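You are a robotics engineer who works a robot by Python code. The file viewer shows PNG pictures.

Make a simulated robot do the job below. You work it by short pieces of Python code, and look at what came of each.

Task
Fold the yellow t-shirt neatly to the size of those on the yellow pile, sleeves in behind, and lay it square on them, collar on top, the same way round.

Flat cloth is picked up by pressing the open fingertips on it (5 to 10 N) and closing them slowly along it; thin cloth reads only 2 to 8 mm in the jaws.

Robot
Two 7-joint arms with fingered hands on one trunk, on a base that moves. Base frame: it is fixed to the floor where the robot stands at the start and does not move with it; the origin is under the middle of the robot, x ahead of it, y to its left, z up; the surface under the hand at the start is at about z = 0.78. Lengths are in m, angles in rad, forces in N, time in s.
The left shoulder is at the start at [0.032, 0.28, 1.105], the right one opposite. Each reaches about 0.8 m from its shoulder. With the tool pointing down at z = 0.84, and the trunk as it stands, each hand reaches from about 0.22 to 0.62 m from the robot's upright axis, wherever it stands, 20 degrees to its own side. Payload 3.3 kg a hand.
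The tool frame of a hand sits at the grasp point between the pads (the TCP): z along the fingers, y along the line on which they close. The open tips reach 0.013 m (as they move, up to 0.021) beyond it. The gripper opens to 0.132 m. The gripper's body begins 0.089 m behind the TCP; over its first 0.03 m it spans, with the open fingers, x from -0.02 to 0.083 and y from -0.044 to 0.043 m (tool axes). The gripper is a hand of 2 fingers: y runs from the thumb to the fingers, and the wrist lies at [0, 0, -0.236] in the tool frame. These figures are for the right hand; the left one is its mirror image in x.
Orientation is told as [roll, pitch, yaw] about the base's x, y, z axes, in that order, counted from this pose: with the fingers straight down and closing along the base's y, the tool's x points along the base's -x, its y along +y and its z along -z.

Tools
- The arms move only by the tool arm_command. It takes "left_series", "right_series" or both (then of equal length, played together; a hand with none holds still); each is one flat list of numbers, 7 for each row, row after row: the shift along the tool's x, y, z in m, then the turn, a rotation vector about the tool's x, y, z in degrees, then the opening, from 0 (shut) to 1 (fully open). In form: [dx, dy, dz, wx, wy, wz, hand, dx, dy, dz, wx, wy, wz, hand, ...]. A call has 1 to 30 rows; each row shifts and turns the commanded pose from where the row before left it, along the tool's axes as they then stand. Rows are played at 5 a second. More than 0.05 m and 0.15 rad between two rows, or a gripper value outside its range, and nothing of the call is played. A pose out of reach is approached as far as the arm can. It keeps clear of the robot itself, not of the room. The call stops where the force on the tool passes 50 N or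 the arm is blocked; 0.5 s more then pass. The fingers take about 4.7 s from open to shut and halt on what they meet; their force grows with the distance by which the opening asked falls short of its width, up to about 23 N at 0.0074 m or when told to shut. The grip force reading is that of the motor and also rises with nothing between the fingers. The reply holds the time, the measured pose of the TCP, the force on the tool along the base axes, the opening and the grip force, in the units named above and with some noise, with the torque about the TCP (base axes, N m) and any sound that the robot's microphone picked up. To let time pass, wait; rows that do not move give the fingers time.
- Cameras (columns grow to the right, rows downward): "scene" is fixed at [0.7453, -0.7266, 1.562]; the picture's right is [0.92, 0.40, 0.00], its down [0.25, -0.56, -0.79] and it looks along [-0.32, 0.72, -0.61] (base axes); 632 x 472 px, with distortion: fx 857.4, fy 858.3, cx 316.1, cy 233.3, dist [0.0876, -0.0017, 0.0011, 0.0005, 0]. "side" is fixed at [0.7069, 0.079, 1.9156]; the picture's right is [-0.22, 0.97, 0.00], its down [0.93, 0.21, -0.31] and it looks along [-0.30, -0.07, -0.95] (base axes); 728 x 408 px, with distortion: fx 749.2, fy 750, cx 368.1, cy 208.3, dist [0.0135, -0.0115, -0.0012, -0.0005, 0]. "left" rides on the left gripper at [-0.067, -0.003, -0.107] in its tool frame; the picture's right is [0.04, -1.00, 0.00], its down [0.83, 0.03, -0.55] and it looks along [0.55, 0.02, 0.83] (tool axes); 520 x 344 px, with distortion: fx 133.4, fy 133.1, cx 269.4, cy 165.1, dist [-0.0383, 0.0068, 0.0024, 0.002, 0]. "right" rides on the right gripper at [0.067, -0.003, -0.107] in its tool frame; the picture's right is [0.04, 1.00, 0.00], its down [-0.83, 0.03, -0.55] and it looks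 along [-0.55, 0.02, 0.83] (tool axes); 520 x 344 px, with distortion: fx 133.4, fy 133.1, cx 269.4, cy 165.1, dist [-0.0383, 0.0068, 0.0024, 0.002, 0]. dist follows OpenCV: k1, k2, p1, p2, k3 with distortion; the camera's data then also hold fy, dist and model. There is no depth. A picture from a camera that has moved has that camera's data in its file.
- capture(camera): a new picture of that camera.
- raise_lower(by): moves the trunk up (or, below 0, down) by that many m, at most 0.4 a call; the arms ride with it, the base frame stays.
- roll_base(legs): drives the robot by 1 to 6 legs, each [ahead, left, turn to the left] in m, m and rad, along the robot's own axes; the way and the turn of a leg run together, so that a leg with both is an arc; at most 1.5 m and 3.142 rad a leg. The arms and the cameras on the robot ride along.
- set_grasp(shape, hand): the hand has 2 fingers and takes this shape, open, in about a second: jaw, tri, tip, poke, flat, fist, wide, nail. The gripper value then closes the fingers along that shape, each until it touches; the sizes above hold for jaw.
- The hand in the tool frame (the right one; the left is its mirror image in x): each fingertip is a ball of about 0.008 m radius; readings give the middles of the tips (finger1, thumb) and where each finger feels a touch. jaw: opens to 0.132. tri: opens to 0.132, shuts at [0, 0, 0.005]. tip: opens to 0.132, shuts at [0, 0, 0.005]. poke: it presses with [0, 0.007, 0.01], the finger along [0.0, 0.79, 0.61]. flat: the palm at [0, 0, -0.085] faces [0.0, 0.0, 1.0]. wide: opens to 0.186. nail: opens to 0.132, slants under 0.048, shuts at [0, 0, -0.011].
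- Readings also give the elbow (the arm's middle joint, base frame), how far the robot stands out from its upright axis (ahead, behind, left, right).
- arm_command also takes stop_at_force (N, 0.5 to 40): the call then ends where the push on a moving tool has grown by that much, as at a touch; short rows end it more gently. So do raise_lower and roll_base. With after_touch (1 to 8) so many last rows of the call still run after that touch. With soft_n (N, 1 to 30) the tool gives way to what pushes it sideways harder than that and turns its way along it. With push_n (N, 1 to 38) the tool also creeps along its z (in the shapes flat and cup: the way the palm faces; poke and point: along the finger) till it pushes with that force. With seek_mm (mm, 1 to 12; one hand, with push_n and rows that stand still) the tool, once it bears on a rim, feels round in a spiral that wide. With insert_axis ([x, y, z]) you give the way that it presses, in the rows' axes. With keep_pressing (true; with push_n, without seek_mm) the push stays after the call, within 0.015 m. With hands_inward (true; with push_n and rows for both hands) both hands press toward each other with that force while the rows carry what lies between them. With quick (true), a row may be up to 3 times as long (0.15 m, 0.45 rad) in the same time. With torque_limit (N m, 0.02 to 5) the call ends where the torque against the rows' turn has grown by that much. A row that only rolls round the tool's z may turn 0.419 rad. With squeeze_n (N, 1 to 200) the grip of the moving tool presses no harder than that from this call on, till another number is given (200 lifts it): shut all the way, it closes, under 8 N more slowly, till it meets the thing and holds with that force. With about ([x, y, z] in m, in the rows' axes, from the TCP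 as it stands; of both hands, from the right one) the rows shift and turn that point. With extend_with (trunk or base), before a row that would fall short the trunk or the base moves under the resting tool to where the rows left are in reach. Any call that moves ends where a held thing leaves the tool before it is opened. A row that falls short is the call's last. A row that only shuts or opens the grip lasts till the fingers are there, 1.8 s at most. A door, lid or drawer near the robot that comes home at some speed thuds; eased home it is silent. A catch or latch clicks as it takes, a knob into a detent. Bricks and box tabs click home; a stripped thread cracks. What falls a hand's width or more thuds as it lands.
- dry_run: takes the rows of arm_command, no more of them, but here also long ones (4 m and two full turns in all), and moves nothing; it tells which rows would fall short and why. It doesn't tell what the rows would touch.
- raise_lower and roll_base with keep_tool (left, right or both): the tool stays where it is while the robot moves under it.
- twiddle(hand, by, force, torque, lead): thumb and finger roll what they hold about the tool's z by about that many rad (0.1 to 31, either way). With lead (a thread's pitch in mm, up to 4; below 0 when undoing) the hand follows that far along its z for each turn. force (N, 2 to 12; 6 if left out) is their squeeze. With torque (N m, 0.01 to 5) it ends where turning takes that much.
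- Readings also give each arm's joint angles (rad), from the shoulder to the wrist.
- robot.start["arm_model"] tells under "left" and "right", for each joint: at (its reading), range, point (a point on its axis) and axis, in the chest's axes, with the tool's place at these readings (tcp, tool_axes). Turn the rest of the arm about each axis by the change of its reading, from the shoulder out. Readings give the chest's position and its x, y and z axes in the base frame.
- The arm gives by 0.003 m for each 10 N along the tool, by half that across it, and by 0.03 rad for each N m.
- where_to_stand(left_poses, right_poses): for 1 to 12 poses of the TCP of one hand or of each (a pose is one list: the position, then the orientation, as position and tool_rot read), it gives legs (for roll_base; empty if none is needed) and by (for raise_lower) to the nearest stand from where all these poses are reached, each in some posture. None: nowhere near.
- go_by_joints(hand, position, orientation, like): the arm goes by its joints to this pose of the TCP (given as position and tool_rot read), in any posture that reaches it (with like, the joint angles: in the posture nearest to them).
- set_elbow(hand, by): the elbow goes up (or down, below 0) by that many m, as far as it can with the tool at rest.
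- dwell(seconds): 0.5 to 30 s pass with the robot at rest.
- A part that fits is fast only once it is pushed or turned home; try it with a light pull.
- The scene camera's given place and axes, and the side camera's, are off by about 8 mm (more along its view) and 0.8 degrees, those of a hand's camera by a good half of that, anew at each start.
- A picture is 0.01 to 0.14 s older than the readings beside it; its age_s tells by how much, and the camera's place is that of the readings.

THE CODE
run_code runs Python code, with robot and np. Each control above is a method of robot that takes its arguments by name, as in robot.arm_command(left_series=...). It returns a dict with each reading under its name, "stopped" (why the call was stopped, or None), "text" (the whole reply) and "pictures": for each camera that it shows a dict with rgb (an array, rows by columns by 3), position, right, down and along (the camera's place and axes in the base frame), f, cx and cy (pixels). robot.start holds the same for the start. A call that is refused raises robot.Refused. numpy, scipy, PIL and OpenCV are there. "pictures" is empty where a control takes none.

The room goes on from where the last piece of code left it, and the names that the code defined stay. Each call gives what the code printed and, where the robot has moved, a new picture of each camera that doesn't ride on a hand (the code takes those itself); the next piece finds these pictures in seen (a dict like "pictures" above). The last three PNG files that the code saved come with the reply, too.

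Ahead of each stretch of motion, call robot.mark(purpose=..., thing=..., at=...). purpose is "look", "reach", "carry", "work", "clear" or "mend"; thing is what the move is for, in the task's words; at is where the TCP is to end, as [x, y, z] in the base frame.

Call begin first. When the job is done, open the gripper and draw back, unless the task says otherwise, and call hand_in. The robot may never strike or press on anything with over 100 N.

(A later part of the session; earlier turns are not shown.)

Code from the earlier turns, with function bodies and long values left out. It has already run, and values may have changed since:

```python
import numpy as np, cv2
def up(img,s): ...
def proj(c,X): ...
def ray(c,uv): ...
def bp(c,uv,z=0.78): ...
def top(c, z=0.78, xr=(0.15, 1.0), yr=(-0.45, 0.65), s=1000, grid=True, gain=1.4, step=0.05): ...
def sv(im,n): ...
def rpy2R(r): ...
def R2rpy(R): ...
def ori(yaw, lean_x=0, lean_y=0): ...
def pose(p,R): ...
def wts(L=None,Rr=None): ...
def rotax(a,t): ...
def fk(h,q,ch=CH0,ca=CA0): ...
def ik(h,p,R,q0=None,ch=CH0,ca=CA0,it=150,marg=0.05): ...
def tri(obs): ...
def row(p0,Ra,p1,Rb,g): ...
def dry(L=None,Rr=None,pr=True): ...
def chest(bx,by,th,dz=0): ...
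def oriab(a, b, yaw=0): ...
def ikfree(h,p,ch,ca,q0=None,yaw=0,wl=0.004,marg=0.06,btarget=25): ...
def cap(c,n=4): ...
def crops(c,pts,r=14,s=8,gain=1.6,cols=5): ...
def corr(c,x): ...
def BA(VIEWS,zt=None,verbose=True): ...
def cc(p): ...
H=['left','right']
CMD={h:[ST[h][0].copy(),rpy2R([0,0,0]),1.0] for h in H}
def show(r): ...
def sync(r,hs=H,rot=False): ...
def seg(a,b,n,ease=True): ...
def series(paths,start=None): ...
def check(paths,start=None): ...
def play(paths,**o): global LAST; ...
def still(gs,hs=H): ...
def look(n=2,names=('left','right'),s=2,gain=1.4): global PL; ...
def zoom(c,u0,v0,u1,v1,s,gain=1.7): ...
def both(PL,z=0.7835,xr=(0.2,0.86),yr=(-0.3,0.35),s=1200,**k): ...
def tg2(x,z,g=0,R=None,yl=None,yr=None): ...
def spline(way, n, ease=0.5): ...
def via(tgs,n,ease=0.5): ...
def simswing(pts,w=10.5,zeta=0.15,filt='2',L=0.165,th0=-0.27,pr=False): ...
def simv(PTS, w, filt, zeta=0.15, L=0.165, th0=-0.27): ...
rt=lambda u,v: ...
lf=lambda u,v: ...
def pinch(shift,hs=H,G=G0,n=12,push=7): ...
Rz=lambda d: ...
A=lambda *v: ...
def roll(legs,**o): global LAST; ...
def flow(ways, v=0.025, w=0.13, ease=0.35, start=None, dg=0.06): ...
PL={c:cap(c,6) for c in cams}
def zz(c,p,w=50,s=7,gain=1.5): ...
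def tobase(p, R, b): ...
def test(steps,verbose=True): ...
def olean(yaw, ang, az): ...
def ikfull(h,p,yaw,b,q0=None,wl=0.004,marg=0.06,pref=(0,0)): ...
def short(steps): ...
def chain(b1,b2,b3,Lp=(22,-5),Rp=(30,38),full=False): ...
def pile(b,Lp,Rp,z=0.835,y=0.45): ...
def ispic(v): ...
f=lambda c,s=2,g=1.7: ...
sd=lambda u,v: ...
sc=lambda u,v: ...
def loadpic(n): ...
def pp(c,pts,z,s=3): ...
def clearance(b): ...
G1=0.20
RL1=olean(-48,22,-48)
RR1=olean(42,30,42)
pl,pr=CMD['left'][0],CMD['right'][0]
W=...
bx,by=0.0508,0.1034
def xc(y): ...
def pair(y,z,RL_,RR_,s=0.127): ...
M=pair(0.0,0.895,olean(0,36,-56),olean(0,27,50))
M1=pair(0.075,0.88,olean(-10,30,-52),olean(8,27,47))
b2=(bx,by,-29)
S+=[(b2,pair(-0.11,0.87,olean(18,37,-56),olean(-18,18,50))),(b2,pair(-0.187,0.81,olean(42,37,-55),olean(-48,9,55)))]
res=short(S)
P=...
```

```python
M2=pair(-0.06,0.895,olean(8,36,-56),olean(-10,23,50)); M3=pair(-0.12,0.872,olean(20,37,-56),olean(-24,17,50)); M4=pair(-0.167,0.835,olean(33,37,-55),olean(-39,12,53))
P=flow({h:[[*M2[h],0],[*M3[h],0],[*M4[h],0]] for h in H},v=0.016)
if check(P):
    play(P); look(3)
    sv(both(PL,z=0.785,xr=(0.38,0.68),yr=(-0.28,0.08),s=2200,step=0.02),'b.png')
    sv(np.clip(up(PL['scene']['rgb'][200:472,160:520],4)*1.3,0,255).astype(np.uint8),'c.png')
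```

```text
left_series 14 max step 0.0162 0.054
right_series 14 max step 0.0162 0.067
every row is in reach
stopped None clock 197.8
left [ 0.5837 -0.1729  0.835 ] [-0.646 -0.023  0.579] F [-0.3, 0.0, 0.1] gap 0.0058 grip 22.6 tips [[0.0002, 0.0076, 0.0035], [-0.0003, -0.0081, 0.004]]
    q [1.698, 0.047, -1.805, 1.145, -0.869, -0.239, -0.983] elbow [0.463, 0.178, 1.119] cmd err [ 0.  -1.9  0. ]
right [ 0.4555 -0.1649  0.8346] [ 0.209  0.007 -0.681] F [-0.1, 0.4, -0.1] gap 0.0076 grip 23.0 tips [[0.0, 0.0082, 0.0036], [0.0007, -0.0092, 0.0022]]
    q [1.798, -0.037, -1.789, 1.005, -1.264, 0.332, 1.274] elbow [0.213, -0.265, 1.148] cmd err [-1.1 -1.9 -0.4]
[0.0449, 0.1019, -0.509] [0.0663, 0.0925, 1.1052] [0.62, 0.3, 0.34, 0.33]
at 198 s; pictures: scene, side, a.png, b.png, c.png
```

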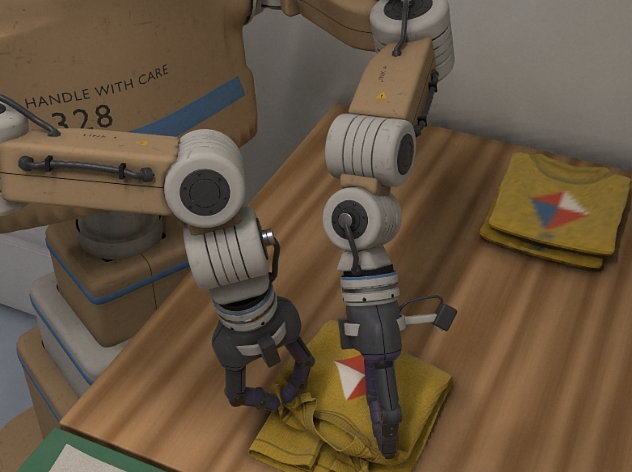

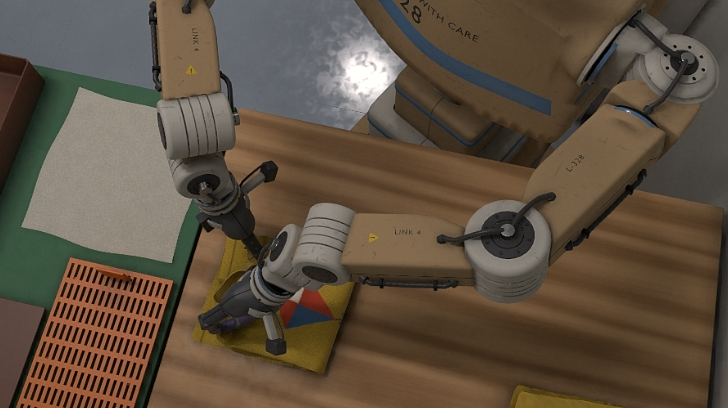

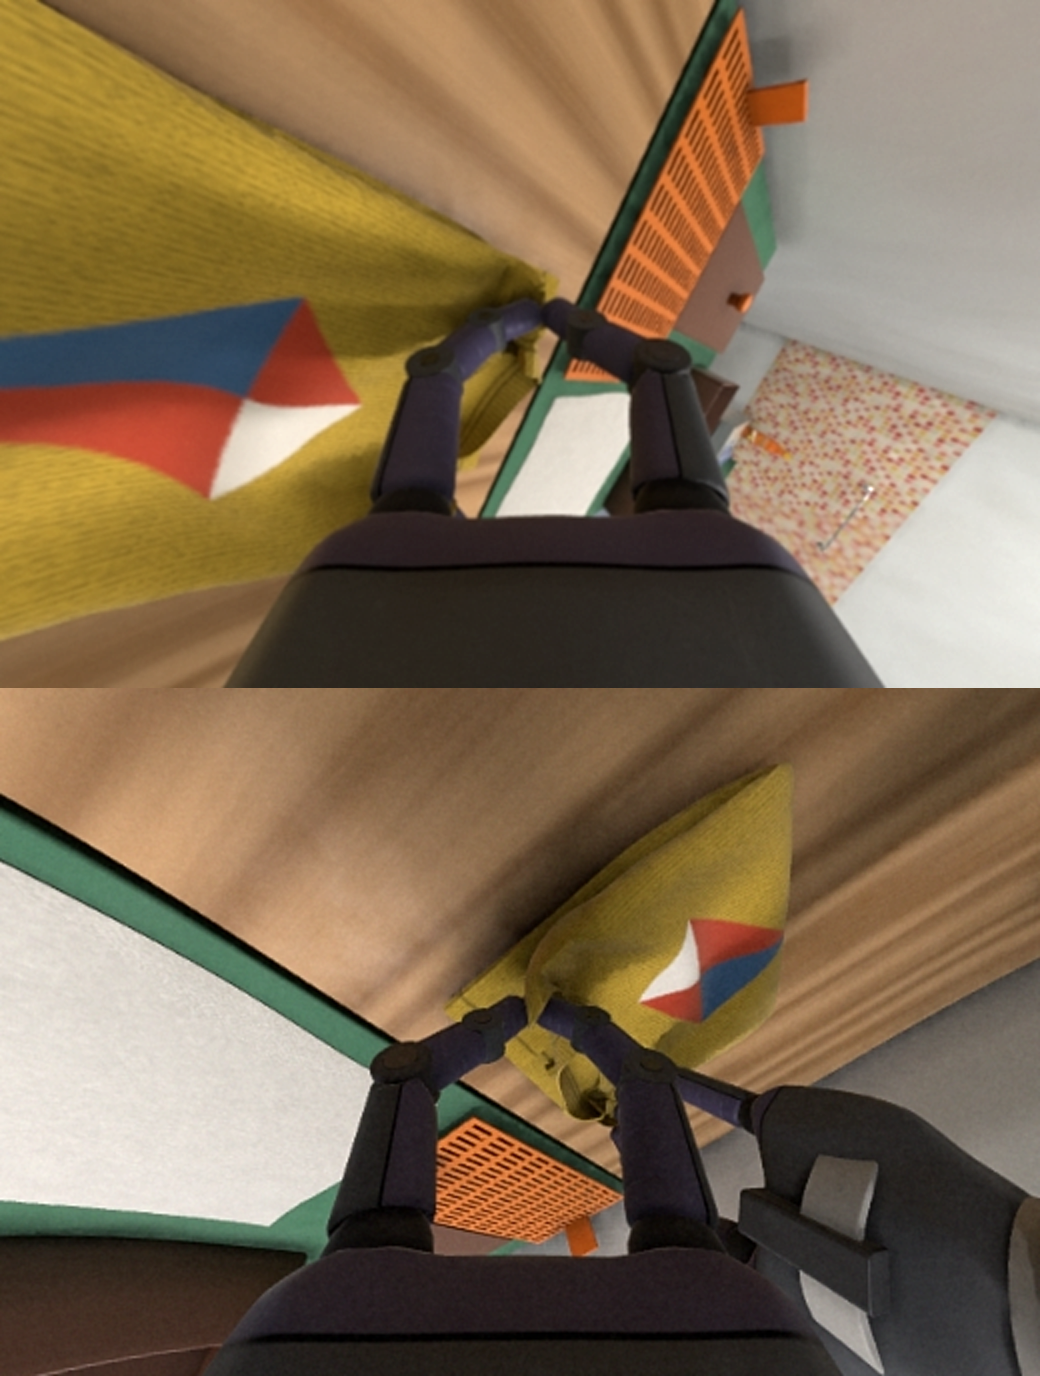

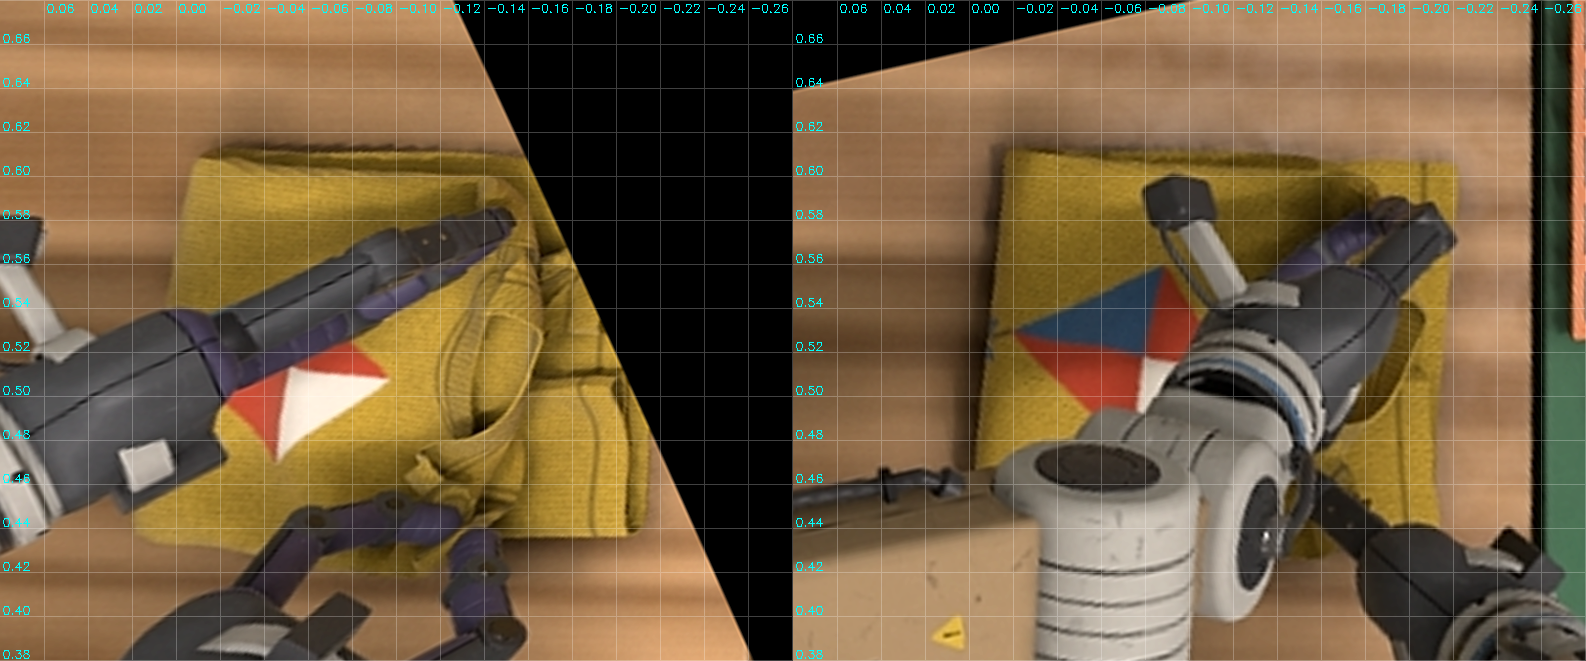

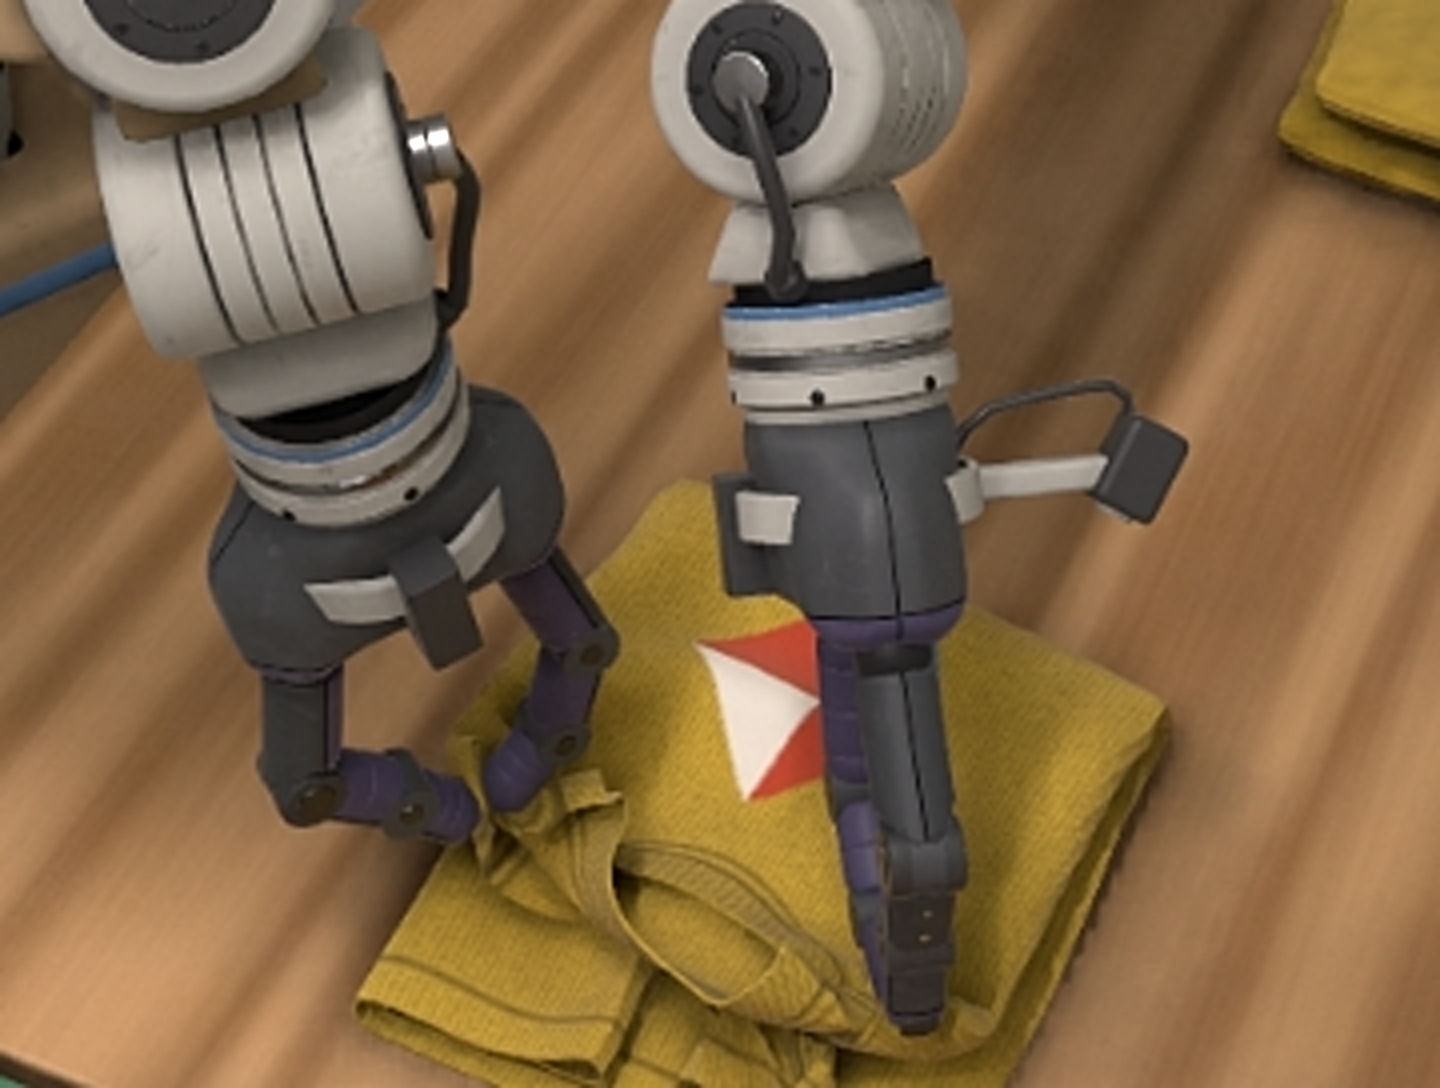

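```python
def tippose(tip,R,g,sign=1): return [np.array(tip,float)-R@np.array([0,sign*(0.0085+0.066*g),0.005]),R,g]
RL2=olean(42,36,-54); RR2=olean(-48,7,55)
tL=A(0.585,-0.183,0.8035); tR=A(0.468,-0.176,0.803)
print(tippose(tL,RL2,0)[0],tippose(tR,RR2,0)[0])
P=flow({'left':[tippose(tL,RL2,0)],'right':[tippose(tR,RR2,0)]},v=0.009,w=0.05)
Q={'left':[tippose(tL+A(0.001,-0.001,0)*i,RL2,0.045*i) for i in (1,2,3,4)],'right':[tippose(tR+A(-0.001,-0.001,0)*i,olean(-48,7-0.7*i,55),0.045*i) for i in (1,2,3,4)]}
P={h:P[h]+Q[h] for h in H}
if check(P):
    play(P); look(3)
    sv(both(PL,z=0.79,xr=(0.38,0.68),yr=(-0.28,0.08),s=2200,step=0.02),'b.png')
    sv(np.clip(up(PL['scene']['rgb'][272:472,180:480],5)*1.3,0,255).astype(np.uint8),'c.png')
```

```text
[ 0.5880112  -0.18563296  0.81251389] [ 0.46136917 -0.18213619  0.80695339]
left_series 9 max step 0.0063 0.036
right_series 9 max step 0.008 0.042
every row is in reach
stopped None clock 200.7
left [ 0.5986 -0.1987  0.8196] [-0.628  0.063  0.712] F [-0.3, 0.2, 0.4] gap 0.0238 grip 0.0 tips [[-0.0009, 0.0201, 0.0052], [-0.0007, -0.0201, 0.0045]]
    q [1.627, -0.108, -1.806, 0.799, -0.841, -0.143, -0.977] elbow [0.436, 0.141, 1.102] cmd err [-0.  -2.1  0.1]
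right [ 0.4478 -0.1958  0.8059] [ 0.075  0.016 -0.839] F [-0.2, 0.6, 0.0] gap 0.023 grip 0.0 tips [[0.0001, 0.0199, 0.0045], [-0.0001, -0.0197, 0.0049]]
    q [1.773, -0.148, -1.976, 0.817, -1.274, 0.426, 1.344] elbow [0.224, -0.236, 1.139] cmd err [-0.9 -1.9 -0.6]
[0.0449, 0.1019, -0.509] [0.066, 0.0926, 1.1086] [0.66, 0.3, 0.34, 0.34]
at 201 s; pictures: scene, side, a.png, b.png, c.png
```

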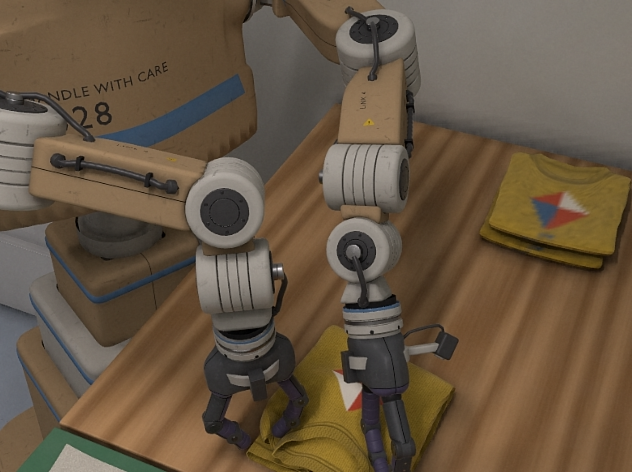

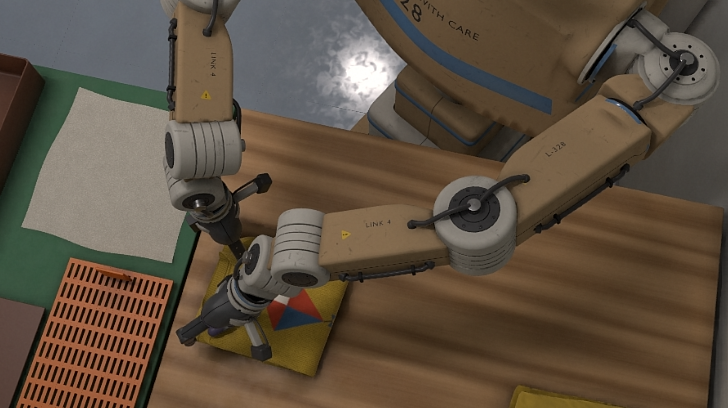

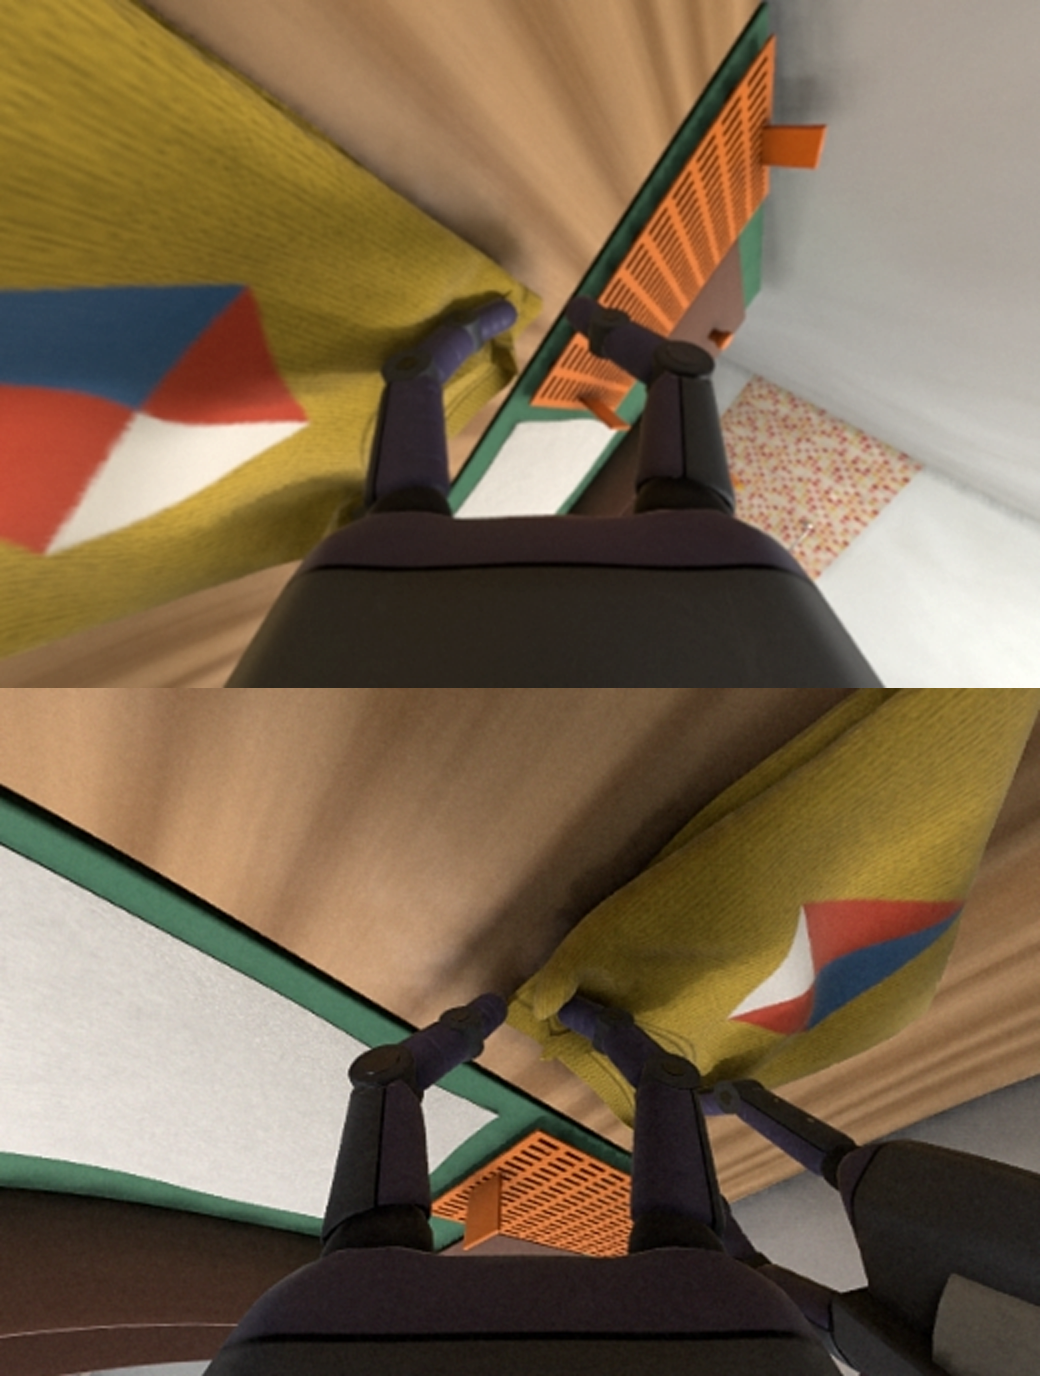

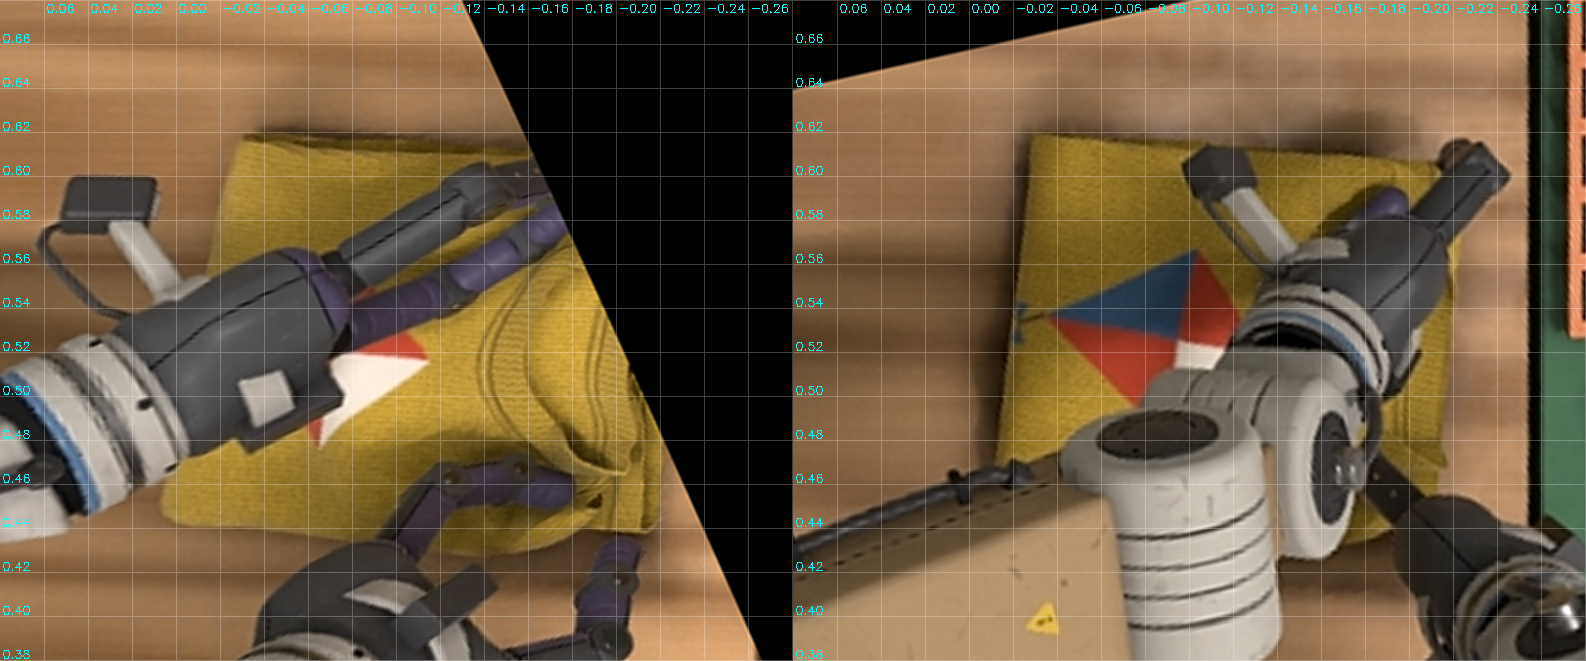

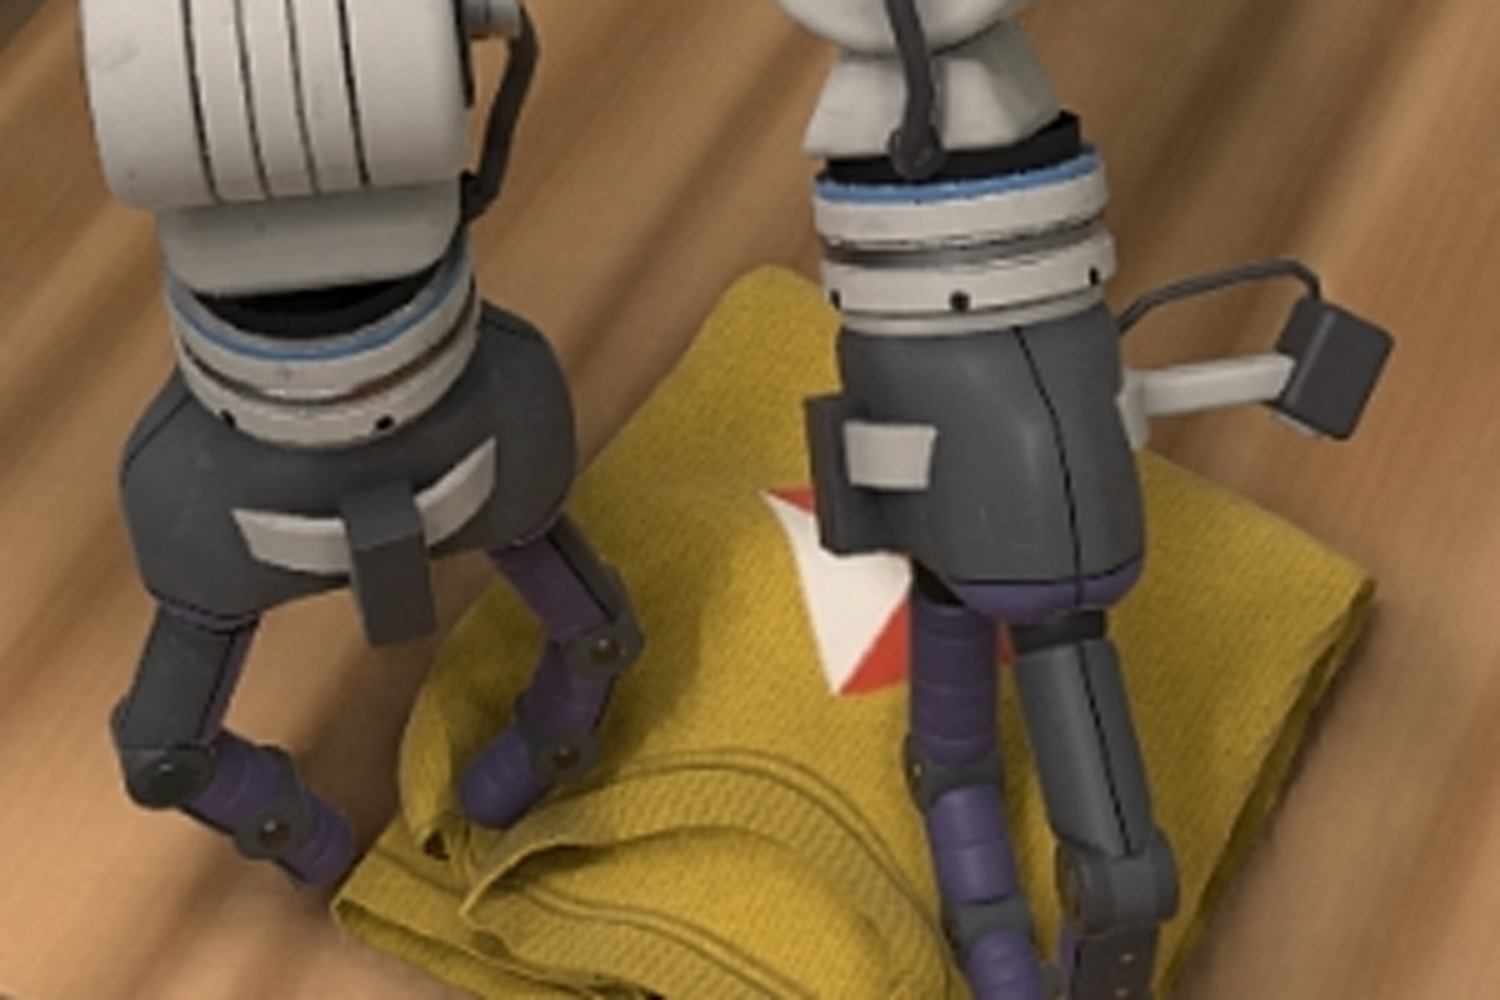

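```python
RL3=olean(-48,33,-48); RR3=olean(42,15,42); G2=0.5
robot.mark(purpose='work',thing='yellow t-shirt, smooth the shoulder corners',at=[0.62,-0.23,0.82])
B={'left':[tippose(A(0.598,-0.200,0.802),olean(42,38,-56),0.15),tippose(A(0.611,-0.220,0.8015),olean(42,41,-58),0.12)],
   'right':[tippose(A(0.452,-0.194,0.802),olean(-48,3,55),0.15),tippose(A(0.438,-0.210,0.801),olean(-48,3,55),0.12)]}
P1_=flow(B,v=0.008)
st={h:P1_[h][-1] for h in H}
U={'left':[[A(0.612,-0.222,0.838),olean(25,40,-56),0.2],[A(0.598,-0.21,0.842),olean(-15,36,-52),0.38],[A(0.589,-0.203,0.828),RL3,G2]],
   'right':[[A(0.432,-0.212,0.83),olean(-31,6,50),0.2],[A(0.446,-0.202,0.838),olean(9,12,45),0.38],[A(0.457,-0.194,0.826),RR3,G2]]}
P2_=flow(U,v=0.015,w=0.125,start=st,dg=0.035)
P={h:P1_[h]+P2_[h] for h in H}
if check(P):
    play(P1_)
    robot.mark(purpose='reach',thing='folded yellow t-shirt, corners at the collar end',at=[0.587,-0.203,0.797])
    play(P2_); look(3)
    sv(both(PL,z=0.79,xr=(0.38,0.68),yr=(-0.28,0.08),s=2200,step=0.02),'b.png')
    sv(np.clip(up(PL['scene']['rgb'][272:472,180:480],5)*1.3,0,255).astype(np.uint8),'c.png')
```

```text
left_series 22 max step 0.0078 0.118
right_series 22 max step 0.0088 0.117
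every row is in reach
stopped None clock 203.0
left [ 0.6175 -0.2279  0.8153] [-0.71   0.108  0.689] F [0.0, 0.2, 0.2] gap 0.0144 grip 0.0 tips [[0.0001, 0.016, 0.0044], [-0.0007, -0.016, 0.0048]]
    q [1.571, -0.197, -1.843, 0.553, -0.693, -0.035, -1.075] elbow [0.418, 0.123, 1.0821] cmd err [-0.6 -1.8 -0.6]
right [ 0.4241 -0.223   0.8046] [ 0.054  0.014 -0.839] F [0.0, 0.7, 0.1] gap 0.0137 grip 0.0 tips [[-0.0003, 0.0161, 0.006], [0.0001, -0.0169, 0.0051]]
    q [1.812, -0.007, -1.972, 1.037, -1.253, 0.38, 1.41] elbow [0.209, -0.274, 1.148] cmd err [-1.6 -1.8 -0.6]
[0.0449, 0.1019, -0.509] [0.0662, 0.0922, 1.1058] [0.68, 0.3, 0.34, 0.34]
stopped None clock 207.2
left [ 0.5881 -0.2041  0.8279] [ 0.002 -0.578 -0.834] F [0.1, -0.1, 0.2] gap 0.0662 grip 0.0 tips [[0.0002, 0.0411, 0.006], [0.0001, -0.0424, 0.0053]]
    q [1.78, -0.281, -2.201, 0.747, -0.778, 0.14, -2.224] elbow [0.403, 0.109, 1.13] cmd err [-0.9 -1.1 -0.1]
right [ 0.4554 -0.196   0.8256] [ 0.002 -0.264  0.728] F [-0.2, 0.4, -0.3] gap 0.0655 grip 0.1 tips [[-0.0004, 0.0409, 0.0049], [0.0007, -0.0405, 0.0053]]
    q [1.963, 0.056, -2.19, 1.276, -0.787, 0.466, 0.14] elbow [0.193, -0.29, 1.186] cmd err [-1.6 -2.  -0.4]
[0.0449, 0.1019, -0.509] [0.066, 0.092, 1.1053] [0.65, 0.3, 0.34, 0.35]
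at 207 s; pictures: scene, side, a.png, b.png, c.png
```

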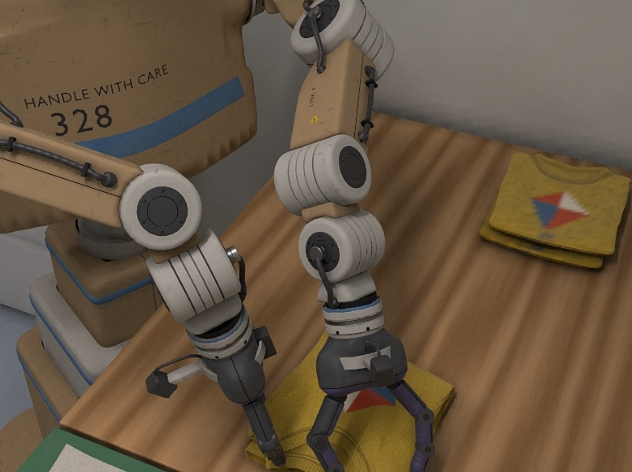

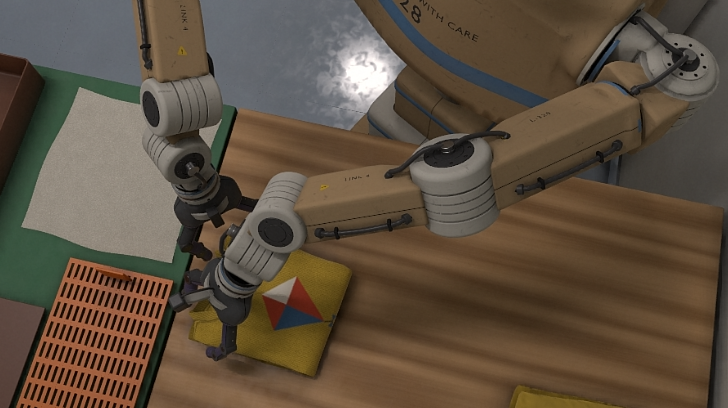

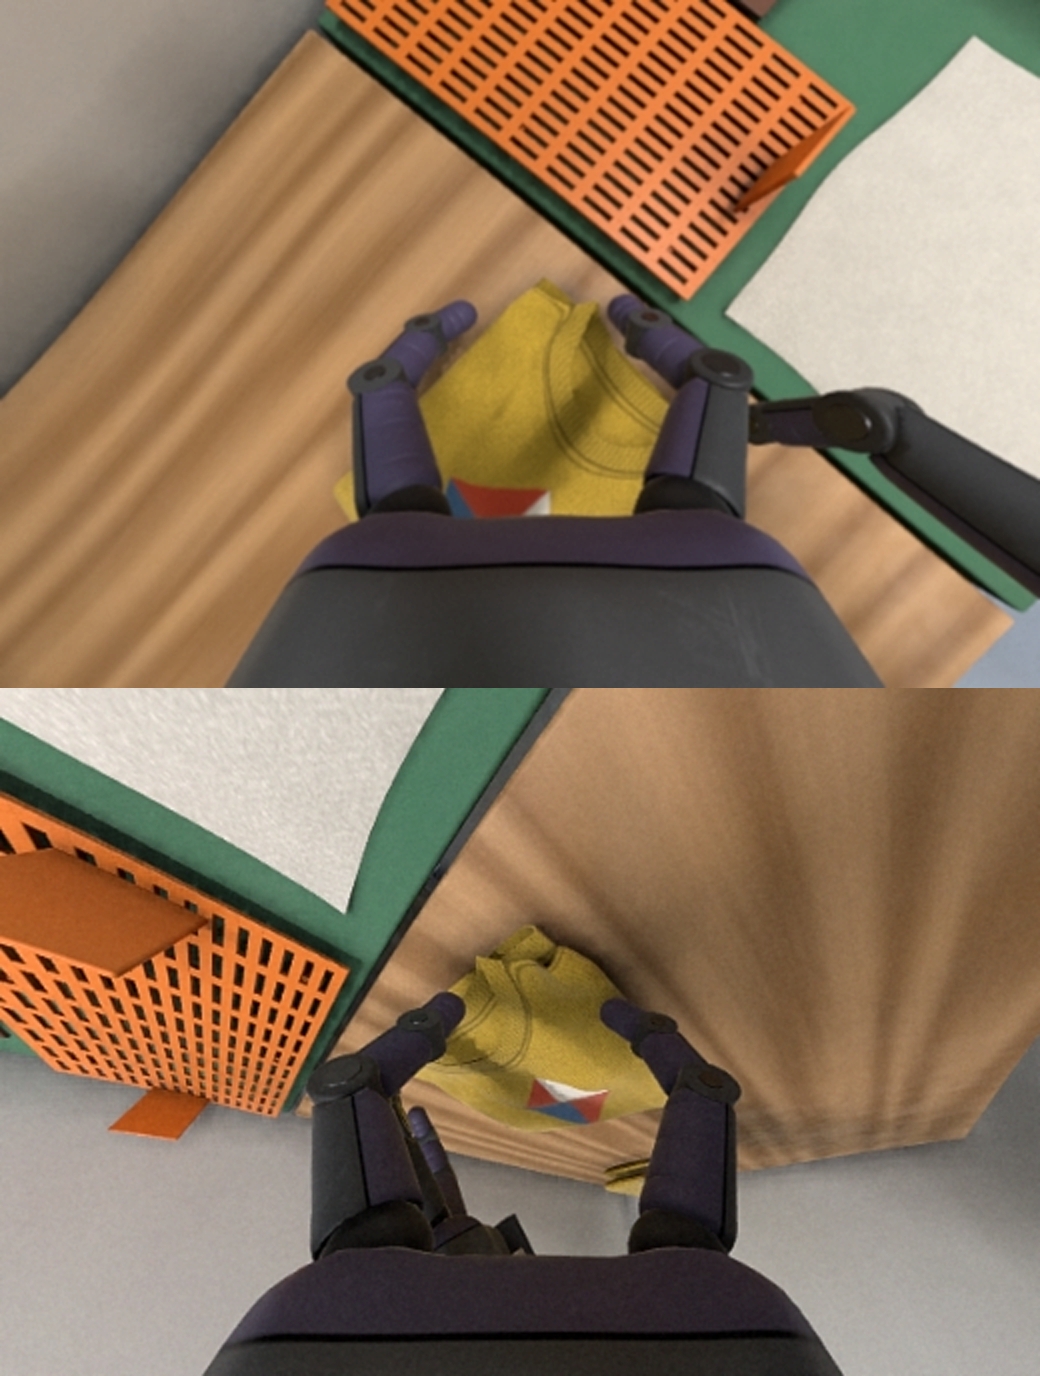

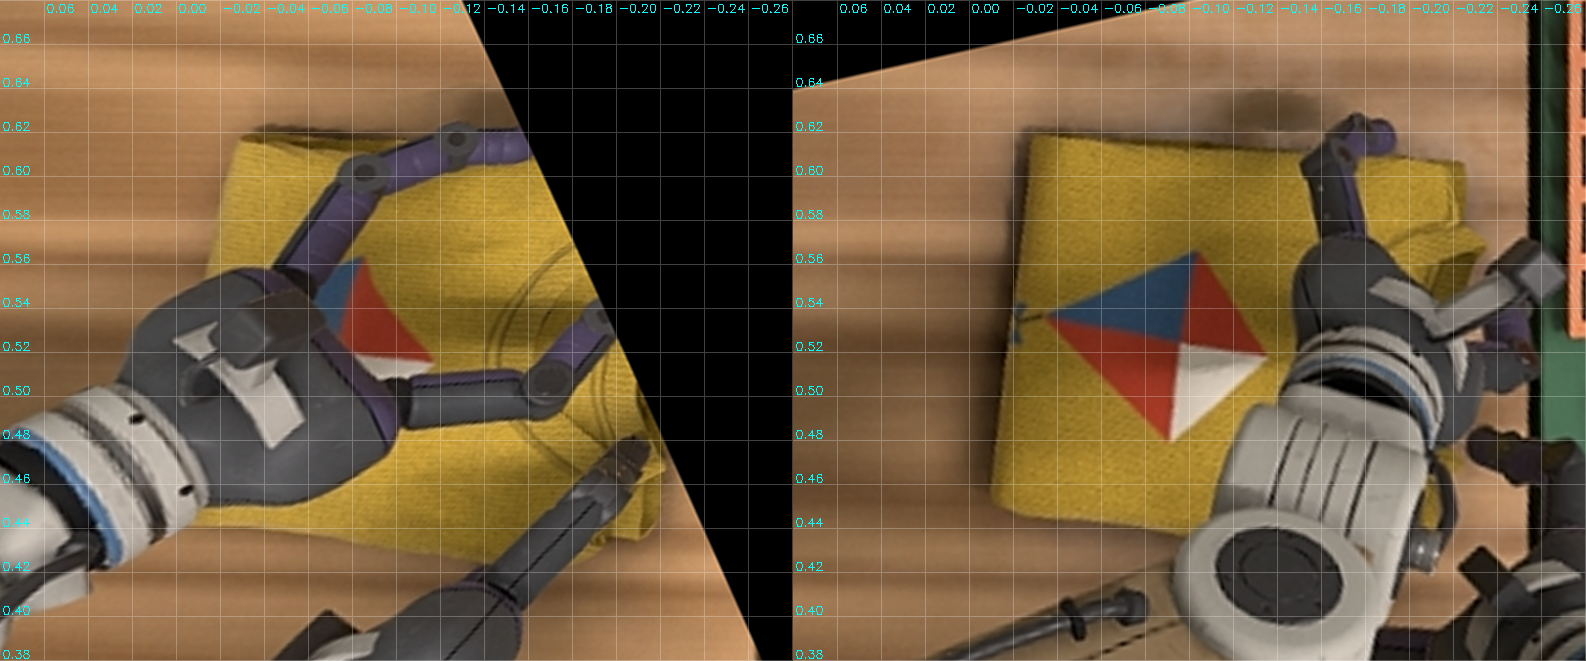

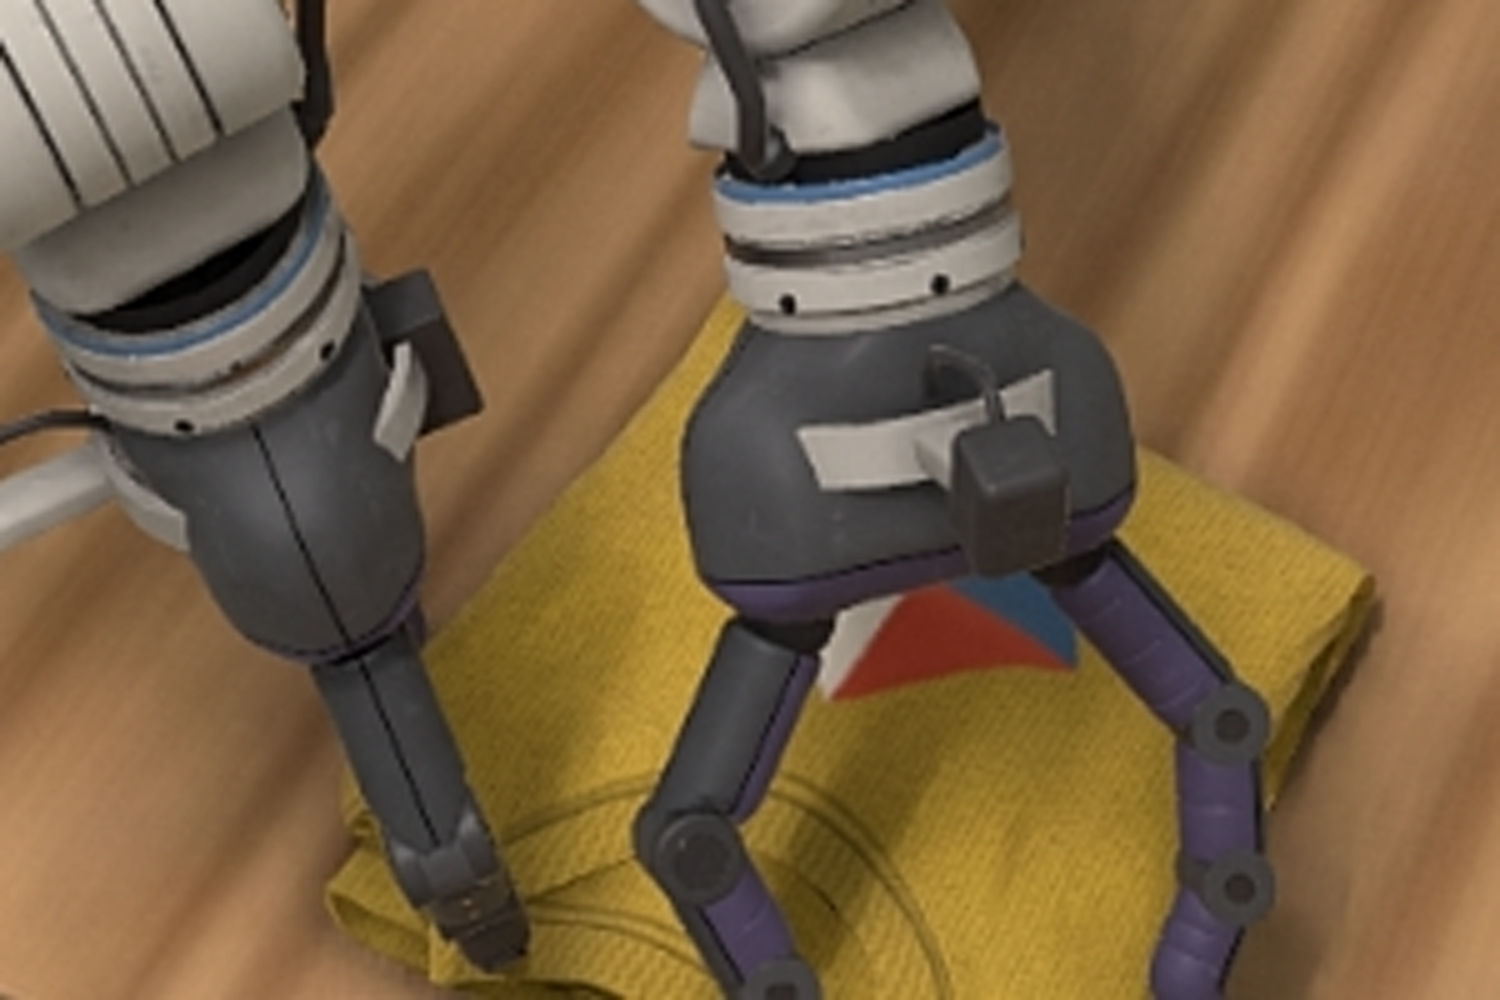

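```python
PL3={c:cap(c,6) for c in ('left','right')}
a=top(cc(PL3['left']),0.787,xr=(0.52,0.66),yr=(-0.27,-0.13),s=5500,step=0.01)[:760,:760]
b=top(cc(PL3['right']),0.787,xr=(0.39,0.53),yr=(-0.27,-0.13),s=5500,step=0.01)[:760,:760]
sv(np.hstack([a,b]),'b.png')
sv(np.hstack([zz(PL3['left'],[0.595,-0.21,0.79],45,8),zz(PL3['right'],[0.447,-0.2,0.79],45,8)]),'a.png')
```

```text
at 207 s; pictures: b.png, a.png
```

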